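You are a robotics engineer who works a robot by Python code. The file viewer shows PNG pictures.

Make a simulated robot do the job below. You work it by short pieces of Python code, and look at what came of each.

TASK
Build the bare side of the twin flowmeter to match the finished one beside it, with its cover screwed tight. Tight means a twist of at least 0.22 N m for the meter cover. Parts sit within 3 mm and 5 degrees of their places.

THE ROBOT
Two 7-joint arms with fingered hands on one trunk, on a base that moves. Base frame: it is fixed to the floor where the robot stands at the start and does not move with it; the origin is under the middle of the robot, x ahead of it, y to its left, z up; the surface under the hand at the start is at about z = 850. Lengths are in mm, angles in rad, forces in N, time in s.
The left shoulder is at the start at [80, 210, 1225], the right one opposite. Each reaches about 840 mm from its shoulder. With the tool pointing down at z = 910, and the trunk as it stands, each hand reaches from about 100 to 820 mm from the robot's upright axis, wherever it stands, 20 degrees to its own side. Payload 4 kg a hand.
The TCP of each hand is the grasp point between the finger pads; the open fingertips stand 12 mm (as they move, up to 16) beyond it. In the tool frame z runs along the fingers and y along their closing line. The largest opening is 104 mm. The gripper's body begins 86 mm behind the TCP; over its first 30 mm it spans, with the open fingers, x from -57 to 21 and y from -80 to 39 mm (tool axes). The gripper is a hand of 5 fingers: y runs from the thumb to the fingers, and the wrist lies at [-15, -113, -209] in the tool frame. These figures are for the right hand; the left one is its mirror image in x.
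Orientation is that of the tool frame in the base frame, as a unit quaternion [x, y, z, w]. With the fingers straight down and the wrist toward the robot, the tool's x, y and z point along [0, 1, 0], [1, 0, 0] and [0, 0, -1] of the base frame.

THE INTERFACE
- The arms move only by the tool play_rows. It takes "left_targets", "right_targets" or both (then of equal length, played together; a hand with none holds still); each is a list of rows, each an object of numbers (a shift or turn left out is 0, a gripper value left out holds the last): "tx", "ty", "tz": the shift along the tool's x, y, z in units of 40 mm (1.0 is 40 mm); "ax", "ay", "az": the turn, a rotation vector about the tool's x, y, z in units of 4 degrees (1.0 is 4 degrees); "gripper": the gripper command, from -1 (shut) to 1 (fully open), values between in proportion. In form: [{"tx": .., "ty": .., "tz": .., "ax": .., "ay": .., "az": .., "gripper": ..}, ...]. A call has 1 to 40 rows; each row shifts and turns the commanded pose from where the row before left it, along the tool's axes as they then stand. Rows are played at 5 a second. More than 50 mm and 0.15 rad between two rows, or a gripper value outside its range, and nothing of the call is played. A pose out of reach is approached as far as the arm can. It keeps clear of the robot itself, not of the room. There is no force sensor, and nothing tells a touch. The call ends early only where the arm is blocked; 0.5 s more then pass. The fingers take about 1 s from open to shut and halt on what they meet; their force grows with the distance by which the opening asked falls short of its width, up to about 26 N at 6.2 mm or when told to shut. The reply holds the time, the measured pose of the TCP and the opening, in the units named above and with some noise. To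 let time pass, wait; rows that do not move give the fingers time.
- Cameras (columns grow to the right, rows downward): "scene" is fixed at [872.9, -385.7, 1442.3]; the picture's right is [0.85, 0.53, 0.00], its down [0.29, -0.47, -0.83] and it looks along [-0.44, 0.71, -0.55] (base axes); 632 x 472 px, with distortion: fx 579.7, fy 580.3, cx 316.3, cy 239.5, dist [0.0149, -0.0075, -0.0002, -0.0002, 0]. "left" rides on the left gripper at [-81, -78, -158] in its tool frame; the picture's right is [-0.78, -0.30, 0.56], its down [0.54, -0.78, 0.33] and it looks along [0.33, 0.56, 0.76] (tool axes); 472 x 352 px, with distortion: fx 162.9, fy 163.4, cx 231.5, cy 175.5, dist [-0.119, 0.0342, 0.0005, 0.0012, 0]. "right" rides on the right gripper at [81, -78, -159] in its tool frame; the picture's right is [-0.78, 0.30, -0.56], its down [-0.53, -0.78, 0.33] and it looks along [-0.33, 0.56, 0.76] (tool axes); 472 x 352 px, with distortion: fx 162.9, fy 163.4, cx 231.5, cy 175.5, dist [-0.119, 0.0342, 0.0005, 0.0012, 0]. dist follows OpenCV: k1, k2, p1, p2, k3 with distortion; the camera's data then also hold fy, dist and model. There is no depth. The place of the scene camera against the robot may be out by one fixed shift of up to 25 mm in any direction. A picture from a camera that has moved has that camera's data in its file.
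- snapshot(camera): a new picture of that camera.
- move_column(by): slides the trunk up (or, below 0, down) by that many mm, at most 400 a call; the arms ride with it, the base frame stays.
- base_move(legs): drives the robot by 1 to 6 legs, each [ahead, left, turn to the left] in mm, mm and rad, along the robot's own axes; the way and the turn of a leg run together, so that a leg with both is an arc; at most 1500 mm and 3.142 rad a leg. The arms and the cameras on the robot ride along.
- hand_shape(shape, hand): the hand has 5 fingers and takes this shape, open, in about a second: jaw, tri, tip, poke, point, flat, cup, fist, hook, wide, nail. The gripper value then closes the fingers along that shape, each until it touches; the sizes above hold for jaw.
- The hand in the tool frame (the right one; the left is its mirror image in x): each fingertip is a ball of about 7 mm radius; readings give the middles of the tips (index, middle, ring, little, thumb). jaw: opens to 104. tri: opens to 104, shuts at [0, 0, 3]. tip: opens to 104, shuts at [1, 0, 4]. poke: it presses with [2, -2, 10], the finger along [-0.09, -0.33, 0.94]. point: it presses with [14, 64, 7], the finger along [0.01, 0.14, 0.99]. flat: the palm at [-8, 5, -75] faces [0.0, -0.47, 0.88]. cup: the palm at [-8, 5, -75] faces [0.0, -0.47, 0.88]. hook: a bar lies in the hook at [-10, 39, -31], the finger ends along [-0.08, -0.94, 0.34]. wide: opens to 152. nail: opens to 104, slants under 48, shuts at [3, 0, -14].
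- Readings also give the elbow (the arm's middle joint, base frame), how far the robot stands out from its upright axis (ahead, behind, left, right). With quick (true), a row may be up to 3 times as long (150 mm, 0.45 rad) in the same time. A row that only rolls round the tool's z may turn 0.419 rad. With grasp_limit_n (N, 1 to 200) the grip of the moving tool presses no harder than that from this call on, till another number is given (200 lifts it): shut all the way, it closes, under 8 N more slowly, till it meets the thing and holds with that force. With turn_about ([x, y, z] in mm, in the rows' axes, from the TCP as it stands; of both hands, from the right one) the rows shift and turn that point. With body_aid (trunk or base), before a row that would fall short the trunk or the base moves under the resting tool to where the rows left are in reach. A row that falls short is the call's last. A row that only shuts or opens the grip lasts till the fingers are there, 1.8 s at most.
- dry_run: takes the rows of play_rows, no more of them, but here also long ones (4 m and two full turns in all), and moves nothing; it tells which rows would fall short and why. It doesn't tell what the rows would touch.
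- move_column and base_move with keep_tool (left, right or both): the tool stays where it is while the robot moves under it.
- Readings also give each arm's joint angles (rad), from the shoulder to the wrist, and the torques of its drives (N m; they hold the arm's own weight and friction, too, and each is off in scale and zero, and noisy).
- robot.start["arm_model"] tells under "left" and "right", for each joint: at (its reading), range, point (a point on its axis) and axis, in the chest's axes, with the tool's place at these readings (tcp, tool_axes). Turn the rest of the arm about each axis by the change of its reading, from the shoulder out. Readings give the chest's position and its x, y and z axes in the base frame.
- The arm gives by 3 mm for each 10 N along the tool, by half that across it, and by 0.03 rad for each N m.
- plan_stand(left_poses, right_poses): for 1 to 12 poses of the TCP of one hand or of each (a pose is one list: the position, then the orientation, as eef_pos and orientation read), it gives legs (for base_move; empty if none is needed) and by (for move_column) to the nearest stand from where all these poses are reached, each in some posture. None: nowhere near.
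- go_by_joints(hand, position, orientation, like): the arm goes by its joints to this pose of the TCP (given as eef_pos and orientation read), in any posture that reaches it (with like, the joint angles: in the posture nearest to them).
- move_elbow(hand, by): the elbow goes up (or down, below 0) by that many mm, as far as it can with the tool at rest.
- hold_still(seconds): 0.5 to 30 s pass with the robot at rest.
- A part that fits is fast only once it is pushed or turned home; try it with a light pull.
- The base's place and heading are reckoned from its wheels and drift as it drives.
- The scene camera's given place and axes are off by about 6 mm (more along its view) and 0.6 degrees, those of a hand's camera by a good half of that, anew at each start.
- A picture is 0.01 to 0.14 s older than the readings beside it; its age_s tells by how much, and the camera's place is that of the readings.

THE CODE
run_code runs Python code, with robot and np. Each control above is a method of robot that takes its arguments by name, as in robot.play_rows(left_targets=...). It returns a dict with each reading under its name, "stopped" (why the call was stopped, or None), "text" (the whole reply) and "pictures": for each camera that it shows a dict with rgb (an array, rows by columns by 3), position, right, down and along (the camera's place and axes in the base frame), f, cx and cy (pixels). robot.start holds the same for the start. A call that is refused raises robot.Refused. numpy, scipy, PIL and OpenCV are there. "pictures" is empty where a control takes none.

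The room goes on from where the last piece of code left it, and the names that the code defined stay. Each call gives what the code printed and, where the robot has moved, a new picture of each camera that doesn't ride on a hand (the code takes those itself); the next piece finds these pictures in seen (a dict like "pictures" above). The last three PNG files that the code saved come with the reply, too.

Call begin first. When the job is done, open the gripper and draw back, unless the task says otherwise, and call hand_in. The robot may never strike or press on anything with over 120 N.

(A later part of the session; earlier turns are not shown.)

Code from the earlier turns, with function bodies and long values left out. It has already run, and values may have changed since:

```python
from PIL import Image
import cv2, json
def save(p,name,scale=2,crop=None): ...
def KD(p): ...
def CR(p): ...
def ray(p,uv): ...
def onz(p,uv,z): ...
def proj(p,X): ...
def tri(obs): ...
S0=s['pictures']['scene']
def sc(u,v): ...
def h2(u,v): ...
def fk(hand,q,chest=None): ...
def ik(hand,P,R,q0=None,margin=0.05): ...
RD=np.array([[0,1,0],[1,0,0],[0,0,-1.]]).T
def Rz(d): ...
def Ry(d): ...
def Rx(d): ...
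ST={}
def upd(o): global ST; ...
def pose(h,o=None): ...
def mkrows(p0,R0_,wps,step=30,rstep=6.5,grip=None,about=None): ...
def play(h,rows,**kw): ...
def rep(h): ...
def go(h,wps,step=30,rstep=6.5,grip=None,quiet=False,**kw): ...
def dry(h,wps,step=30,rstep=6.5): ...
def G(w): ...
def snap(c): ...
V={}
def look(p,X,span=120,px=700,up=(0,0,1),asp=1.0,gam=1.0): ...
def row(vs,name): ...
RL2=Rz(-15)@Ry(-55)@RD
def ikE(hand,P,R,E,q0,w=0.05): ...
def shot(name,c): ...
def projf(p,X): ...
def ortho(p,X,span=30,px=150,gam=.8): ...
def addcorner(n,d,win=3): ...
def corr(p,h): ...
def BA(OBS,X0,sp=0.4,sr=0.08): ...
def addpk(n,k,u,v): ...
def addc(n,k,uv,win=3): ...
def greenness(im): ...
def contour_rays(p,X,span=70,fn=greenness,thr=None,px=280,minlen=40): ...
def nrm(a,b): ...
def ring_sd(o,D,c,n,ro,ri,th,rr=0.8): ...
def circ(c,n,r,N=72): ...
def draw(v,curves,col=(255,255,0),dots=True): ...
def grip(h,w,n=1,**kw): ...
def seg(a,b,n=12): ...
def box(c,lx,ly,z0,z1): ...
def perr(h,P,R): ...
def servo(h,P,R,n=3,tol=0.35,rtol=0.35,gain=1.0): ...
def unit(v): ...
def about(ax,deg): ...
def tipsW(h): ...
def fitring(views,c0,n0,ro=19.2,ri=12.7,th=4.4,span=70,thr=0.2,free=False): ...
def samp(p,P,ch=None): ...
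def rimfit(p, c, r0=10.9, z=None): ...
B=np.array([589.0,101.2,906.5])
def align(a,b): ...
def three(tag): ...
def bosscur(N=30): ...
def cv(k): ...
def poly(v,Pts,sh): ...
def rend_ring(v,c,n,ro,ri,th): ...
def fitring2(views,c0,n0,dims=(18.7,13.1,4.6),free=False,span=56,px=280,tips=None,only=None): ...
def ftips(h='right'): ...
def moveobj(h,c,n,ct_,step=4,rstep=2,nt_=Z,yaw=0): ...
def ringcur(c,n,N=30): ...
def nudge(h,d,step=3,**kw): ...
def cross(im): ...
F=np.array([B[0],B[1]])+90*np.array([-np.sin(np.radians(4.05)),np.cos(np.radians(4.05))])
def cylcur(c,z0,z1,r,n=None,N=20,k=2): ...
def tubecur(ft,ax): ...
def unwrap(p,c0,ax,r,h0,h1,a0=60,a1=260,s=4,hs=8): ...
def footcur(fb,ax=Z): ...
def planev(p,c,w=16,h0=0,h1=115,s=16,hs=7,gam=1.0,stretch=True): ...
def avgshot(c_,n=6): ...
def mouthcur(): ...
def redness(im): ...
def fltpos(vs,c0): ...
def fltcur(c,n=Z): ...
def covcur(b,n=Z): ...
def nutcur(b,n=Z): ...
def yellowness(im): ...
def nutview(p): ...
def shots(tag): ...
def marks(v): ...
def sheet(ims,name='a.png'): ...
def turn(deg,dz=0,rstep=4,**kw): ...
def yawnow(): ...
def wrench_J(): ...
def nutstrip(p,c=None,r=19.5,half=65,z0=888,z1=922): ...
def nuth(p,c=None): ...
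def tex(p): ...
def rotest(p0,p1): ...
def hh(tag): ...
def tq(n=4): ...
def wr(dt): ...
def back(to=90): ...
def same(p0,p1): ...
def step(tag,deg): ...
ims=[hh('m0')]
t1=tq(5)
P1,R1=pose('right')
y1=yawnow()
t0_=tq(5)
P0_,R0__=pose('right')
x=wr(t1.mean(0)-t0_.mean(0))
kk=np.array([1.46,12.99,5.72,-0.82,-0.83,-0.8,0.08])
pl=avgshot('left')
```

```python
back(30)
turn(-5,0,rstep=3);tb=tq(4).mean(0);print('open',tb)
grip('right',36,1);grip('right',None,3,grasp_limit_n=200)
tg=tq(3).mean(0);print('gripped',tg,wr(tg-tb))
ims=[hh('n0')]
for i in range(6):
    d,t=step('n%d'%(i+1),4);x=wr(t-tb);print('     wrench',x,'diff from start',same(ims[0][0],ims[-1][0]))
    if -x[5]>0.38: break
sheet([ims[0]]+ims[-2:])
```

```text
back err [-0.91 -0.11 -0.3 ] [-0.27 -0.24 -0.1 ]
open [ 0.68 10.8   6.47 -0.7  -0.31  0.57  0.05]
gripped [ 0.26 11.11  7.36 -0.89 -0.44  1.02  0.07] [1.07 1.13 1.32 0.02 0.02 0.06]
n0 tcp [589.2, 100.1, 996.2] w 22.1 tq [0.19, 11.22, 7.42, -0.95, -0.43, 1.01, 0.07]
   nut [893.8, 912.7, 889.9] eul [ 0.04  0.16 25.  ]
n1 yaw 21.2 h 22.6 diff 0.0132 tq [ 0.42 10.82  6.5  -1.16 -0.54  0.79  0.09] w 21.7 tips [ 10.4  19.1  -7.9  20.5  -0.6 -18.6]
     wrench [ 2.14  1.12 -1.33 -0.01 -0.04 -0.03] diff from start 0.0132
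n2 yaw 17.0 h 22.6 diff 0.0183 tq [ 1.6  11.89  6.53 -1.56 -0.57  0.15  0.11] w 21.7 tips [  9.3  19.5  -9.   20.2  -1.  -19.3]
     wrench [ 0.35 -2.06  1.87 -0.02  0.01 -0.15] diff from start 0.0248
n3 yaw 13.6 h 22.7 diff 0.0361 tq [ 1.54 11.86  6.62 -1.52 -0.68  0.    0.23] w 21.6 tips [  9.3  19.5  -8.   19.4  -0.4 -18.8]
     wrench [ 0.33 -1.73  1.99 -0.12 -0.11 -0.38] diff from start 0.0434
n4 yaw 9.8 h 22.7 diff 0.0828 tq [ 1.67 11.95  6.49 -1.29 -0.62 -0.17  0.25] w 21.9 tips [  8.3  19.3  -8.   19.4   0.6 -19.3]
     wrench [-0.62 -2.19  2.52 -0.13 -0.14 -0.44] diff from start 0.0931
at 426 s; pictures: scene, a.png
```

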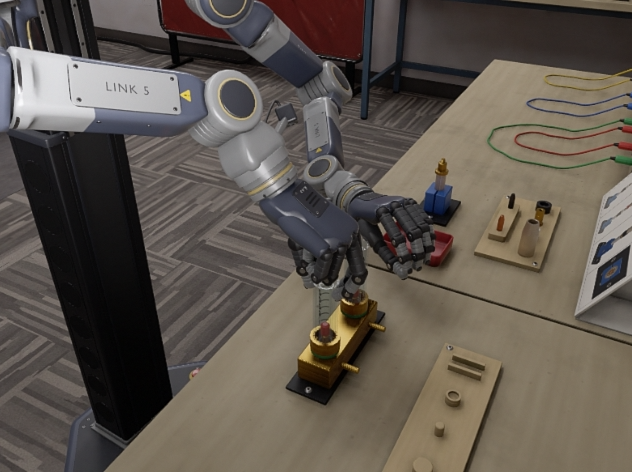

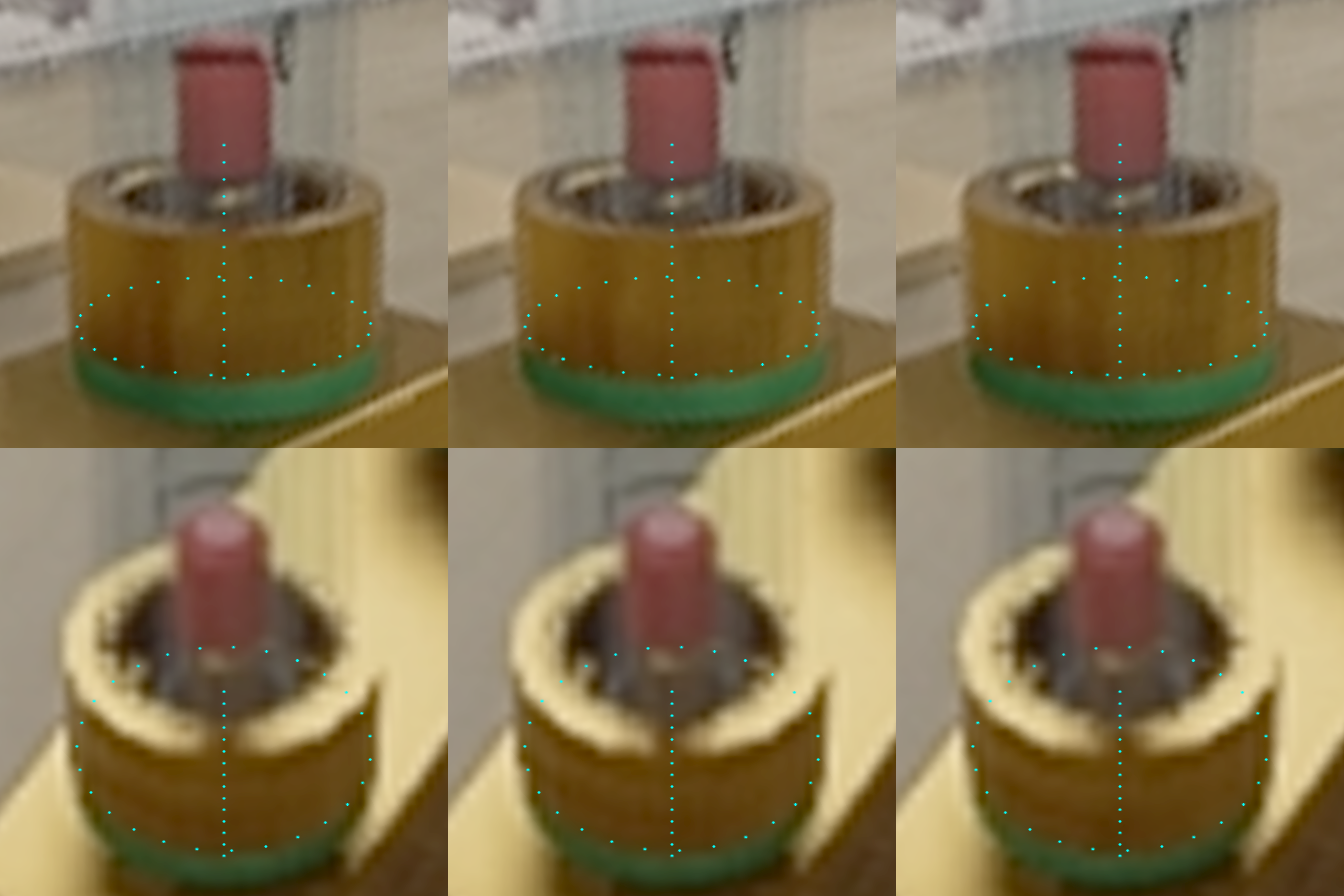

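```python
def release_test():
    t1=tq(5).mean(0);pa=avgshot('left',3);y1=yawnow()
    grip('right',48,2);t0_=tq(5).mean(0);pb=avgshot('left',3)
    print(t1,t0_,sep='\n');x=wr(t1-t0_);print('wrench on cover',x,'yaw spring',yawnow()-y1,'nut diff',same(pa,pb))
    J=wrench_J();W=1/np.array([.5,.5,.4,.4,.1,.1,.04]);A=np.vstack([J*W[:,None],np.diag([0.02,0.02,0.02,4,4,0.3])]);print('sd',np.sqrt(np.diag(np.linalg.inv(A.T@A))),'J7',J[6].round(3))
    return pb
pn4=release_test()
st=[nutstrip(V[t_][0],z0=897,z1=913)[0] for t_ in ('m7','m8','m9','n0','n2','n3','n4')]+[nutstrip(pn4,z0=897,z1=913)[0]]
im=np.vstack([cv2.resize(s_,(1040,100)) for s_ in st]);Image.fromarray(np.clip((im-25)*3.0,0,255).astype(np.uint8)).save('a.png')
```

```text
[ 1.55 11.58  6.41 -1.2  -0.58 -0.17  0.28]
[ 0.6  10.96  6.25 -0.6  -0.46  0.24  0.06]
wrench on cover [-0.13 -1.43  1.7   0.02 -0.02 -0.31] yaw spring [-0.    0.   -0.57] nut diff 0.011
sd [1.16 1.04 1.44 0.2  0.21 0.12] J7 [ 0.01  0.04  0.01  0.59  0.1  -0.8 ]
at 433 s; pictures: scene, a.png
```

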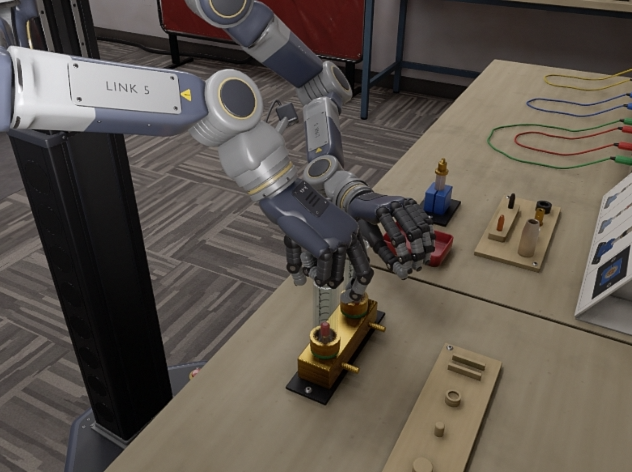

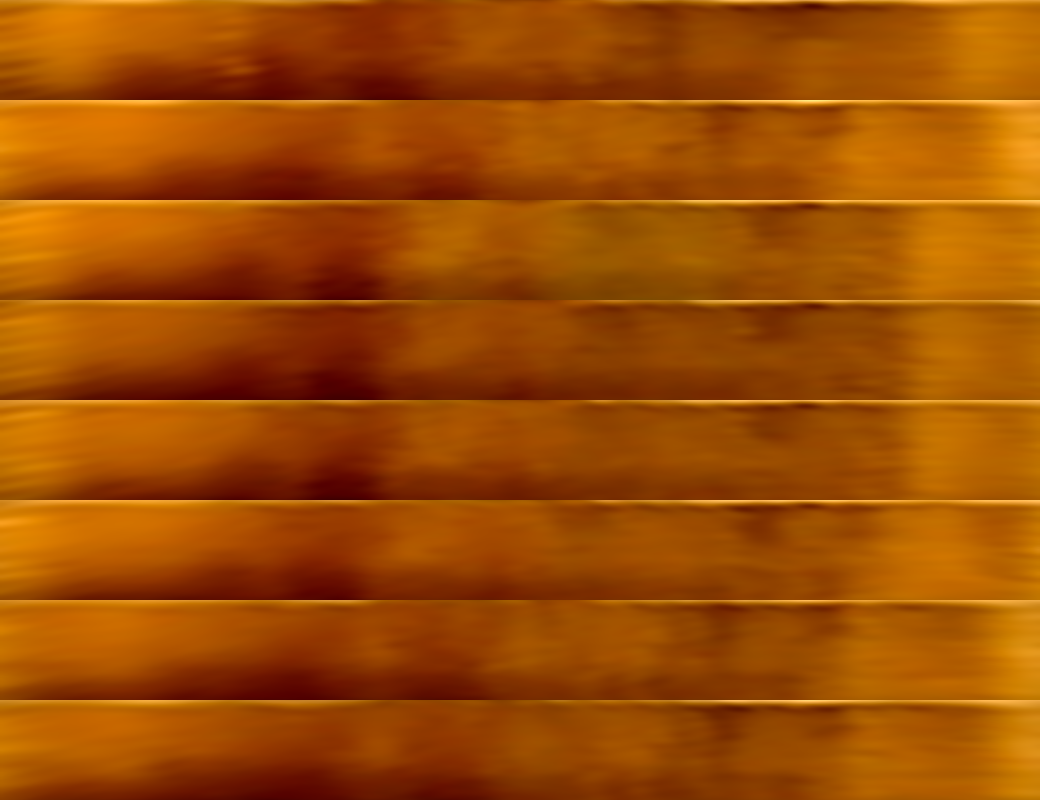

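```python
back(35)
turn(-5,0,rstep=3)
grip('right',36,1);grip('right',None,3,grasp_limit_n=200)
ims=[hh('o0')]
step('o1',8)
for i in range(5):
    d,t=step('o%d'%(i+2),4)
    if t[6]>0.40: break
po=release_test()
st=[nutstrip(i[0],z0=897,z1=913)[0] for i in ims]+[nutstrip(po,z0=897,z1=913)[0]]
im=np.vstack([cv2.resize(s_,(1040,100)) for s_ in st]);Image.fromarray(np.clip((im-25)*3.0,0,255).astype(np.uint8)).save('a.png')
```

```text
back err [-0.97  0.58  0.9 ] [ 0.05 -0.15  0.13]
o0 tcp [589.6, 100.9, 996.6] w 19.3 tq [-0.37, 10.47, 6.9, 0.46, 0.06, 1.03, 0.14]
   nut [894.4, 912.7, 889.8] eul [ 0.02 -0.26 29.84]
o1 yaw 22.3 h 22.7 diff 0.0146 tq [ 0.59 10.65  6.33 -0.16 -0.07  0.4   0.24] w 18.7 tips [  8.5  18.4  -9.1  17.6  -3.2 -20.4]
o2 yaw 18.2 h 22.7 diff 0.0603 tq [ 0.64 10.57  6.11  0.19  0.01  0.12  0.35] w 18.7 tips [  8.5  18.4 -10.6  19.1  -1.6 -19.9]
o3 yaw 14.5 h 22.7 diff 0.08 tq [ 0.08 10.4   6.53  0.18 -0.04  0.49  0.45] w 18.6 tips [ 10.2  18.   -9.9  18.   -0.5 -19.7]
[-0.06 10.36  6.6   0.28 -0.03  0.55  0.45]
[ 0.54 10.9   6.27 -0.55 -0.43  0.35  0.05]
wrench on cover [-1.86  2.09  0.53 -0.03 -0.08 -0.44] yaw spring [ 0.09  0.07 -0.41] nut diff 0.0308
sd [1.16 1.04 1.42 0.2  0.21 0.12] J7 [ 0.    0.04  0.01  0.59  0.14 -0.8 ]
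at 451 s; pictures: scene, a.png
```

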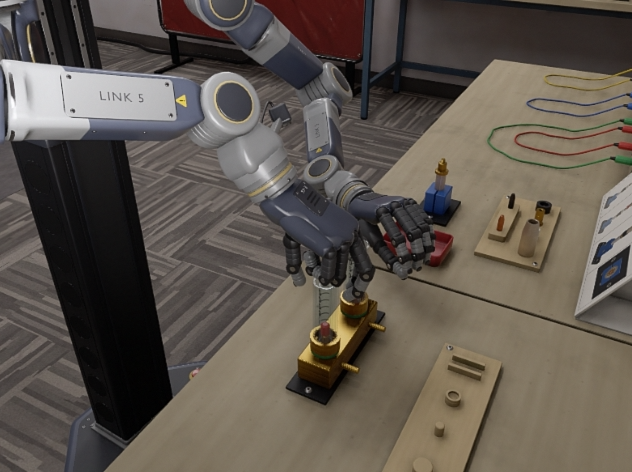

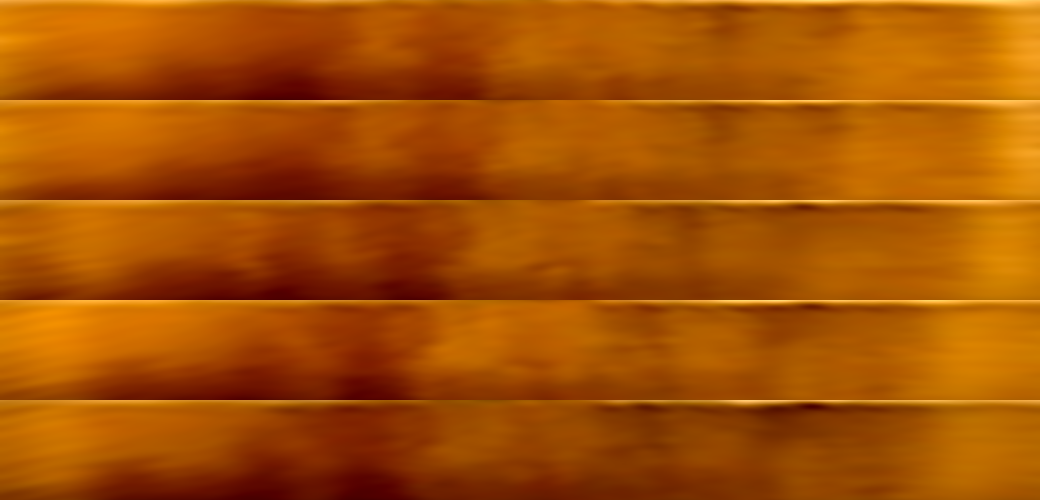

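```python
nudge('right',[0,0,60],step=10)
go('right',[((620,20,1070),Rz(20)@RD),((640,-10,1060),Rz(25)@RD)],step=20,rstep=4)
upd(robot.hold_still(seconds=1))
pl=avgshot('left');ps=avgshot('scene');pr=avgshot('right')
print(nuth(pl),nuth(pl,F))
row([look(pl,(586,150,945),190,800,asp=1.1,gam=.7),look(ps,(586,146,935),200,800,asp=.9,gam=.7)],'a.png')
row([planev(pl,F,h1=128,hs=6),planev(pl,B,h1=128,hs=6),planev(ps,B,h1=128,hs=6)],'b.png')
save(pr,'r.png',2)
```

```text
right t 452.9 pos [ 586.7  101.1 1056.5] eul [-0.09 -0.07 13.97] w 47.9 q [0.806, 1.763, -1.553, 1.915, 1.22, -1.131, 1.004] elb [362.7, -212.0, 1287.0]
right t 454.8 pos [ 641.3  -10.3 1059.5] eul [ 0.13  0.22 24.5 ] w 47.9 q [1.037, 1.651, -1.491, 1.634, 1.531, -1.012, 0.211] elb [306.6, -258.3, 1246.1]
(np.float64(893.5), np.float64(912.5), np.float64(889.8)) (np.float64(894.9), np.float64(915.4), np.float64(889.9))
az 155.9
az 134.7
az 300.4
at 456 s; pictures: scene, a.png, b.png, r.png
```

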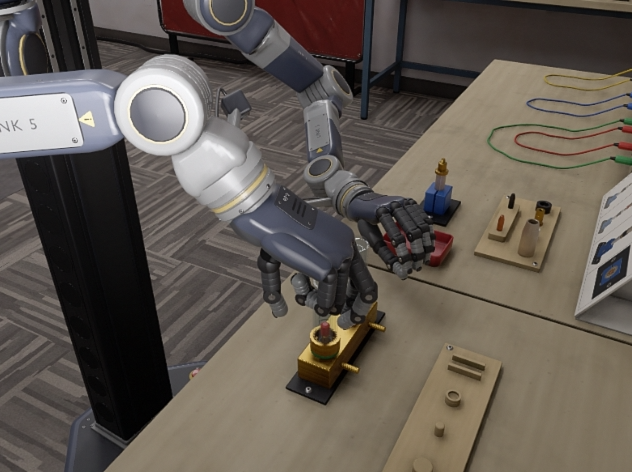

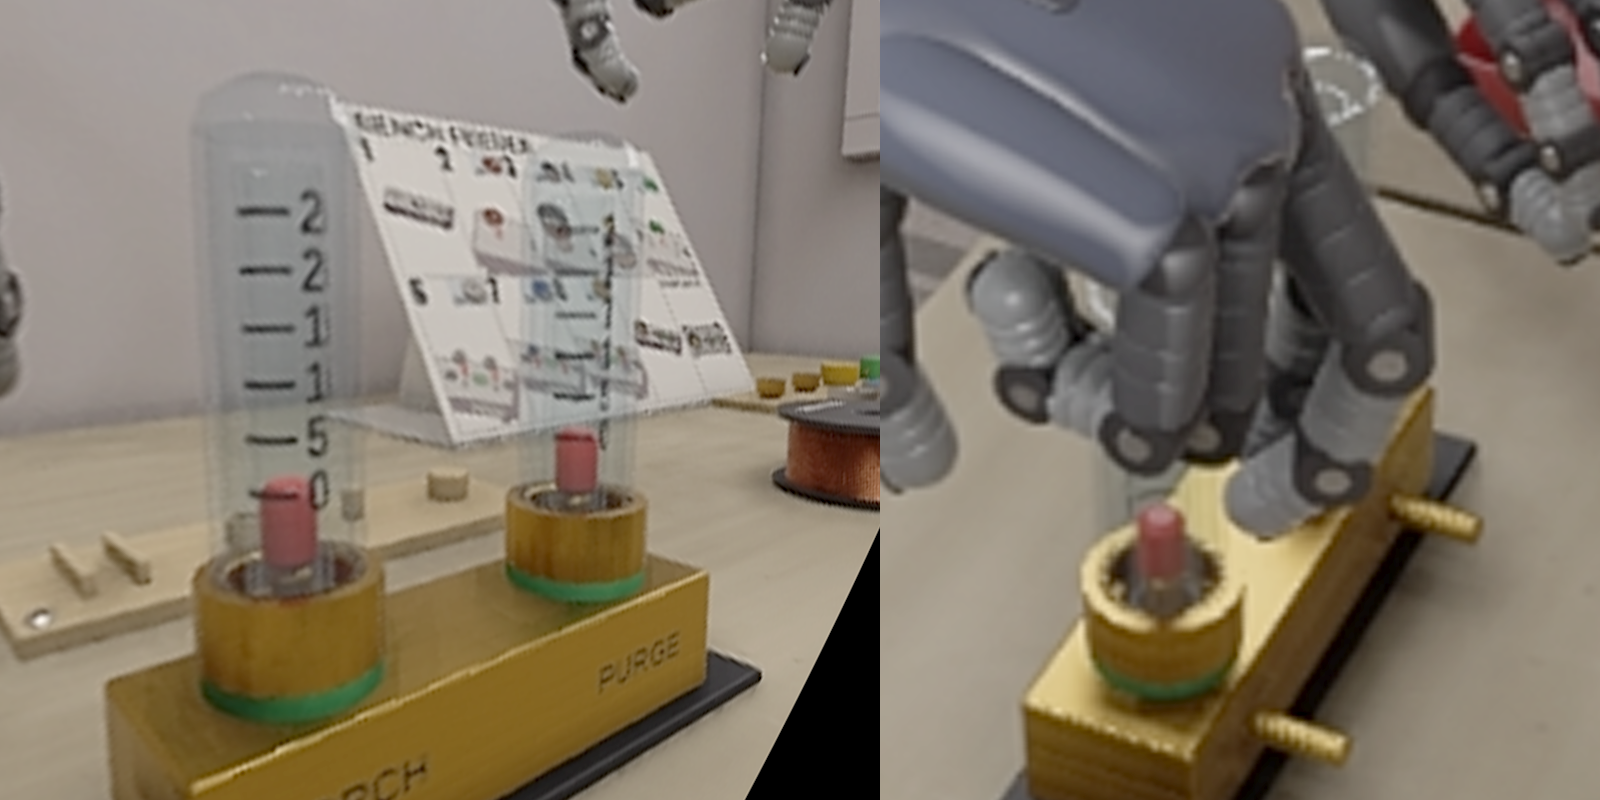

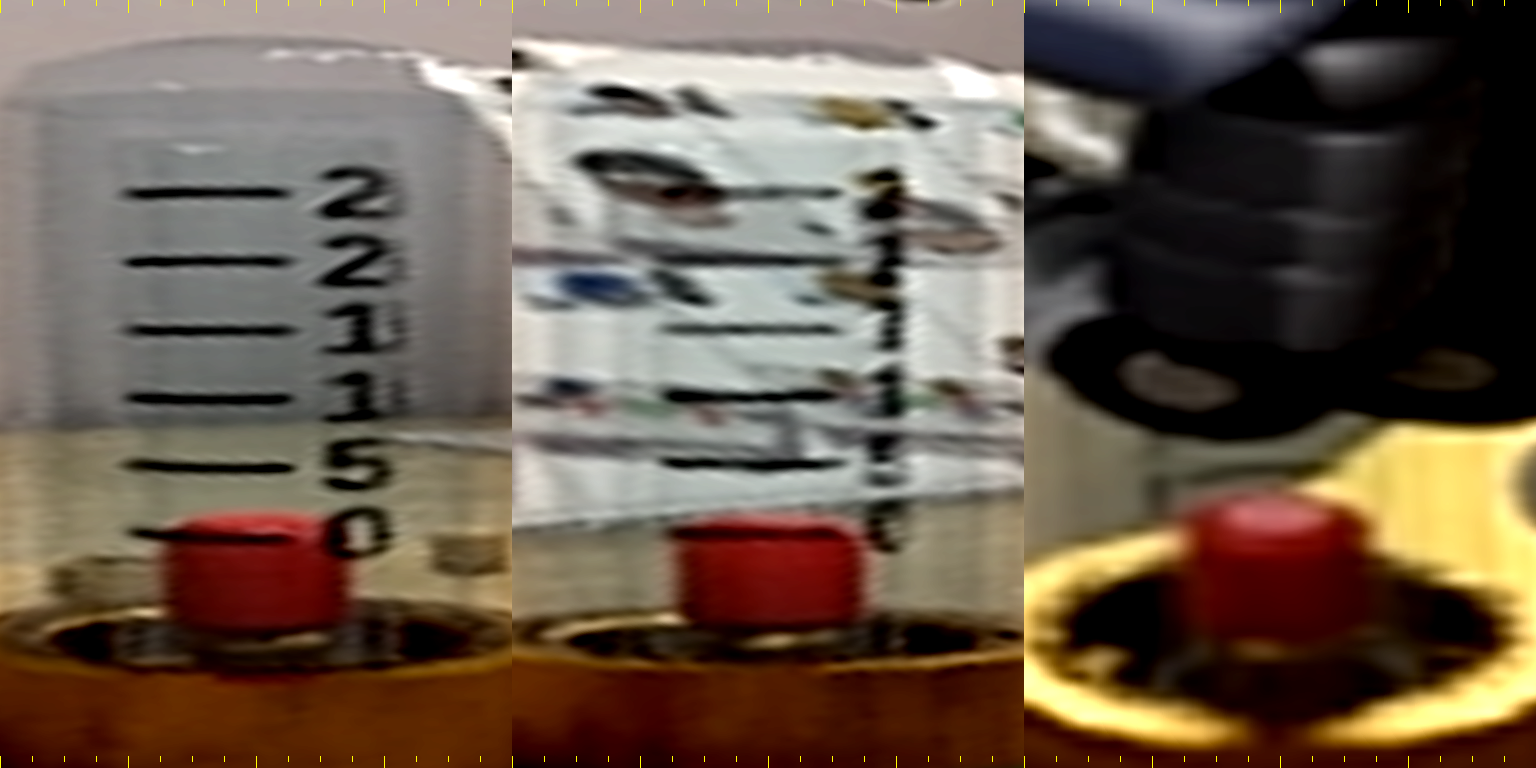

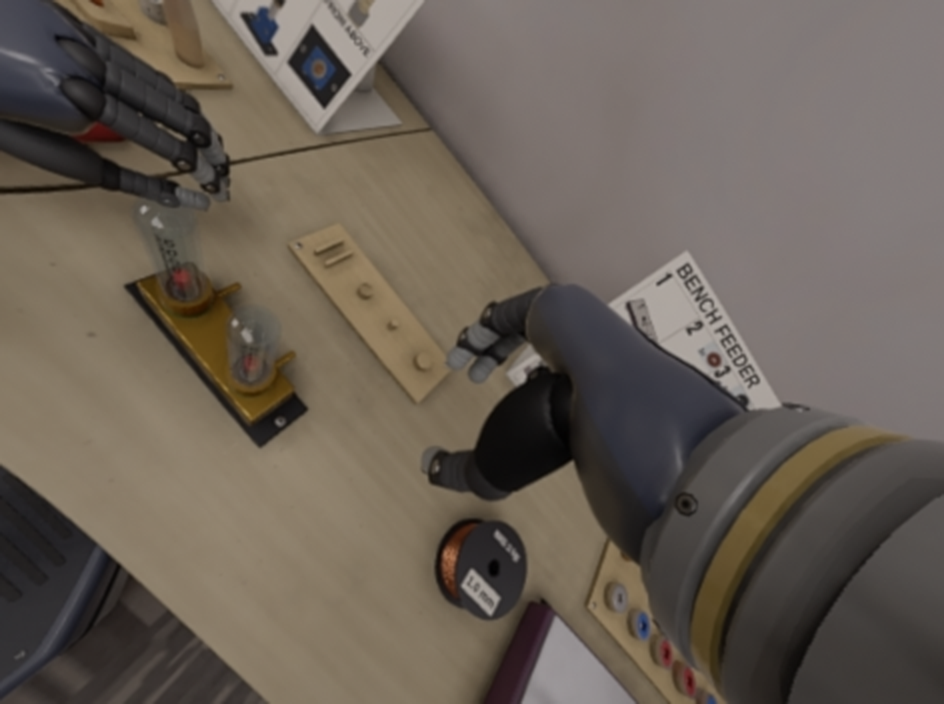

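```python
go('right',[((570,-130,1110),Rz(10)@RD),((520,-200,1130),RD)],step=25,grip=1)
go('left',[((630,300,990),RL2),((620,380,1100),Ry(-30)@RD),((570,500,1150),Ry(-15)@RD)],step=25)
grip('left',104,2);upd(robot.hold_still(seconds=2))
ps=avgshot('scene')
a=S0['rgb'].astype(float);b=ps['rgb'].astype(float);b*=a[330:,150:280].mean()/b[330:,150:280].mean()
Image.fromarray(np.hstack([S0['rgb'],ps['rgb'],np.clip(np.abs(a-b)*3,0,255).astype(np.uint8)])).save('a.png')
row([look(ps,(586,146,935),220,800,gam=.8),np.hstack([planev(ps,F,w=12,h1=128,hs=6.25),planev(ps,B,w=12,h1=128,hs=6.25)])],'b.png')
```

```text
right t 458.4 pos [ 519.  -200.1 1131.7] eul [-0.16 -0.49  0.16] w 97.3 q [1.689, 1.73, -1.258, 1.805, 1.686, -1.187, 0.182] elb [116.3, -286.6, 1265.2]
left t 462.1 pos [ 569.7  504.3 1150.1] eul [ -0.16 -15.13  -0.06] w 10.7 q [1.333, 1.51, -1.105, 2.084, 1.15, -1.309, 0.714] elb [220.0, 727.6, 1198.5]
az 296.9
az 300.4
at 471 s; pictures: scene, a.png, b.png
```

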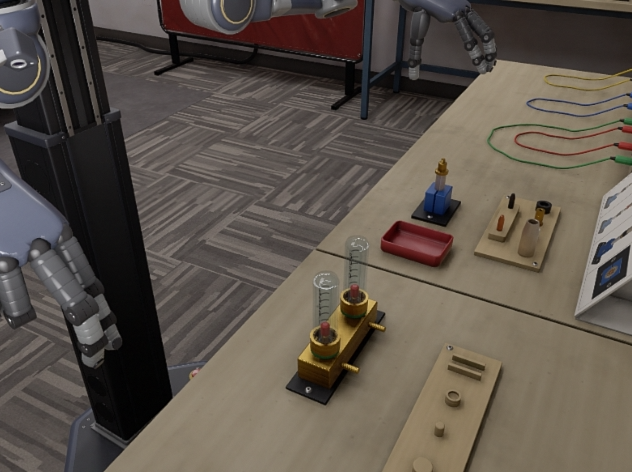

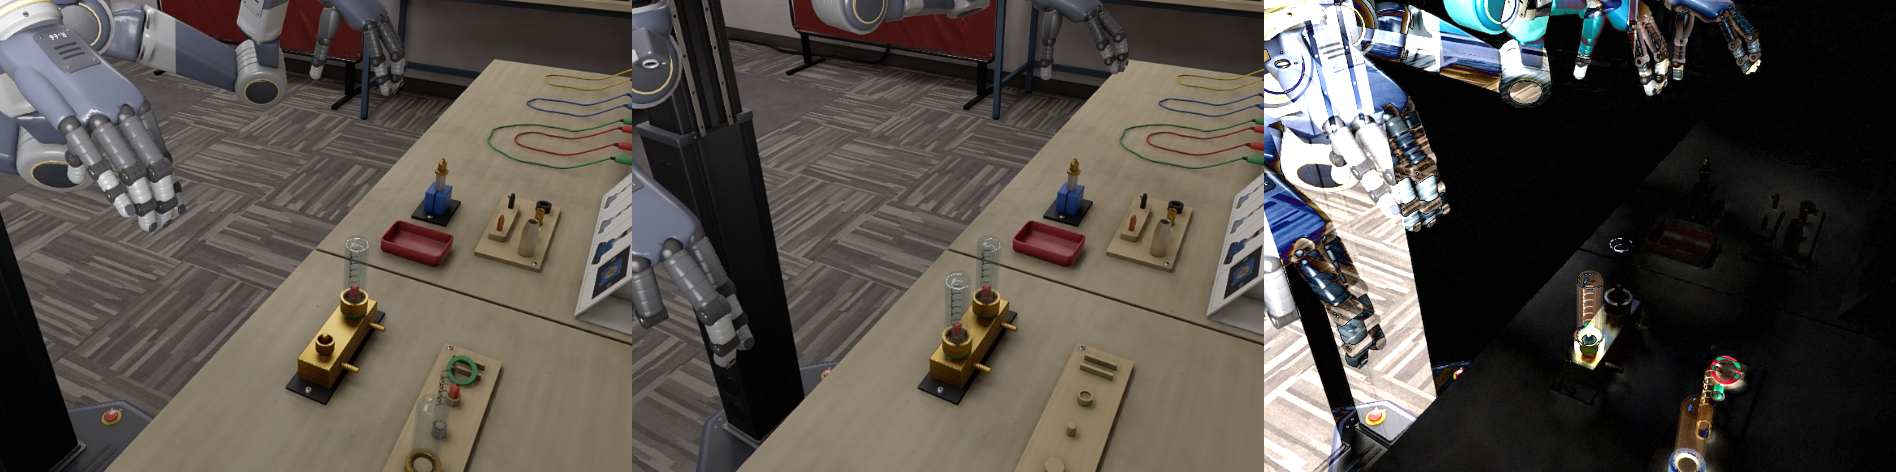

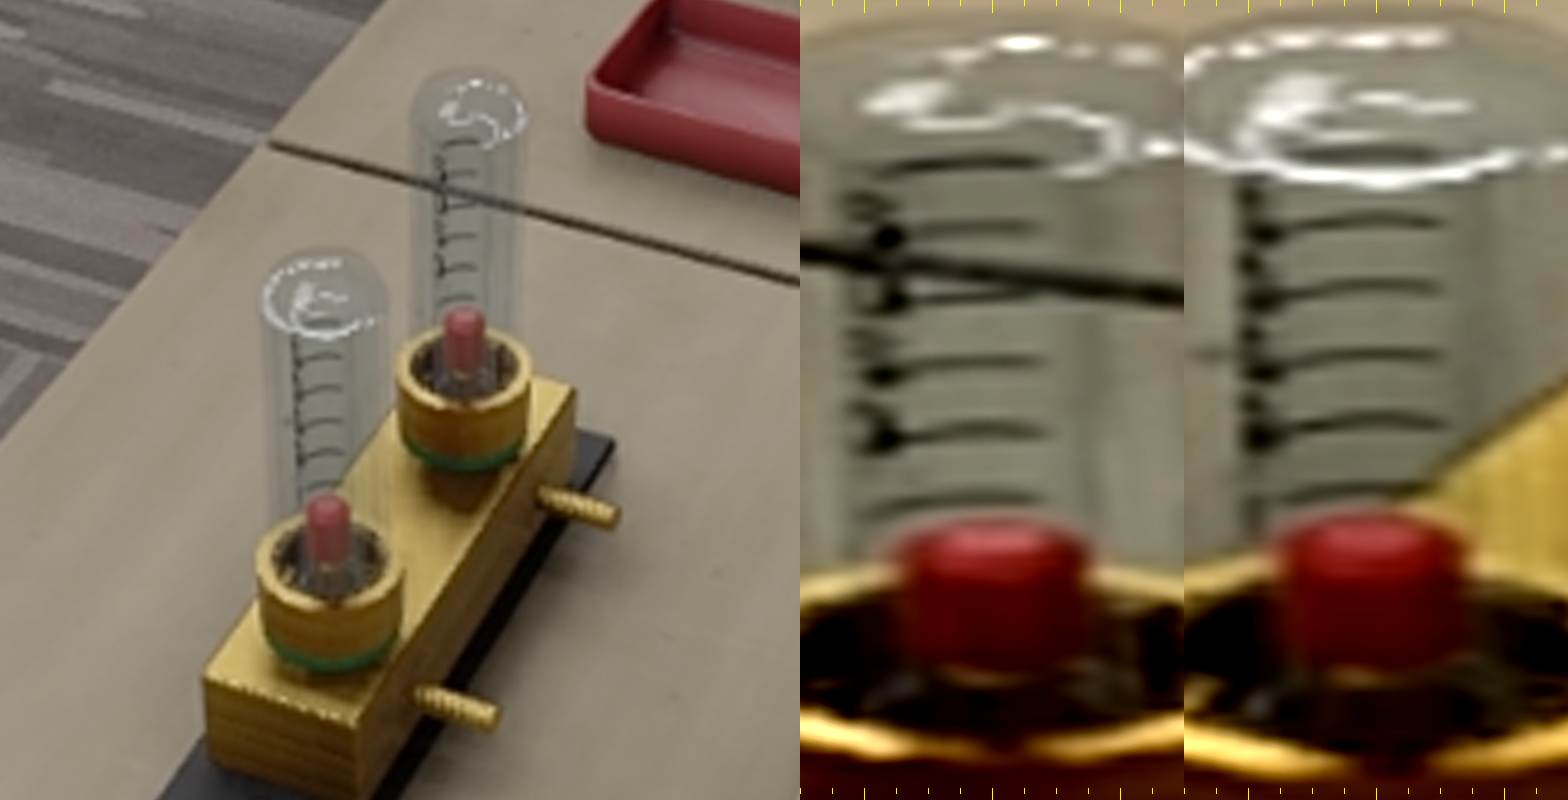

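Request:
hand_in()

```text
Handed in.
```

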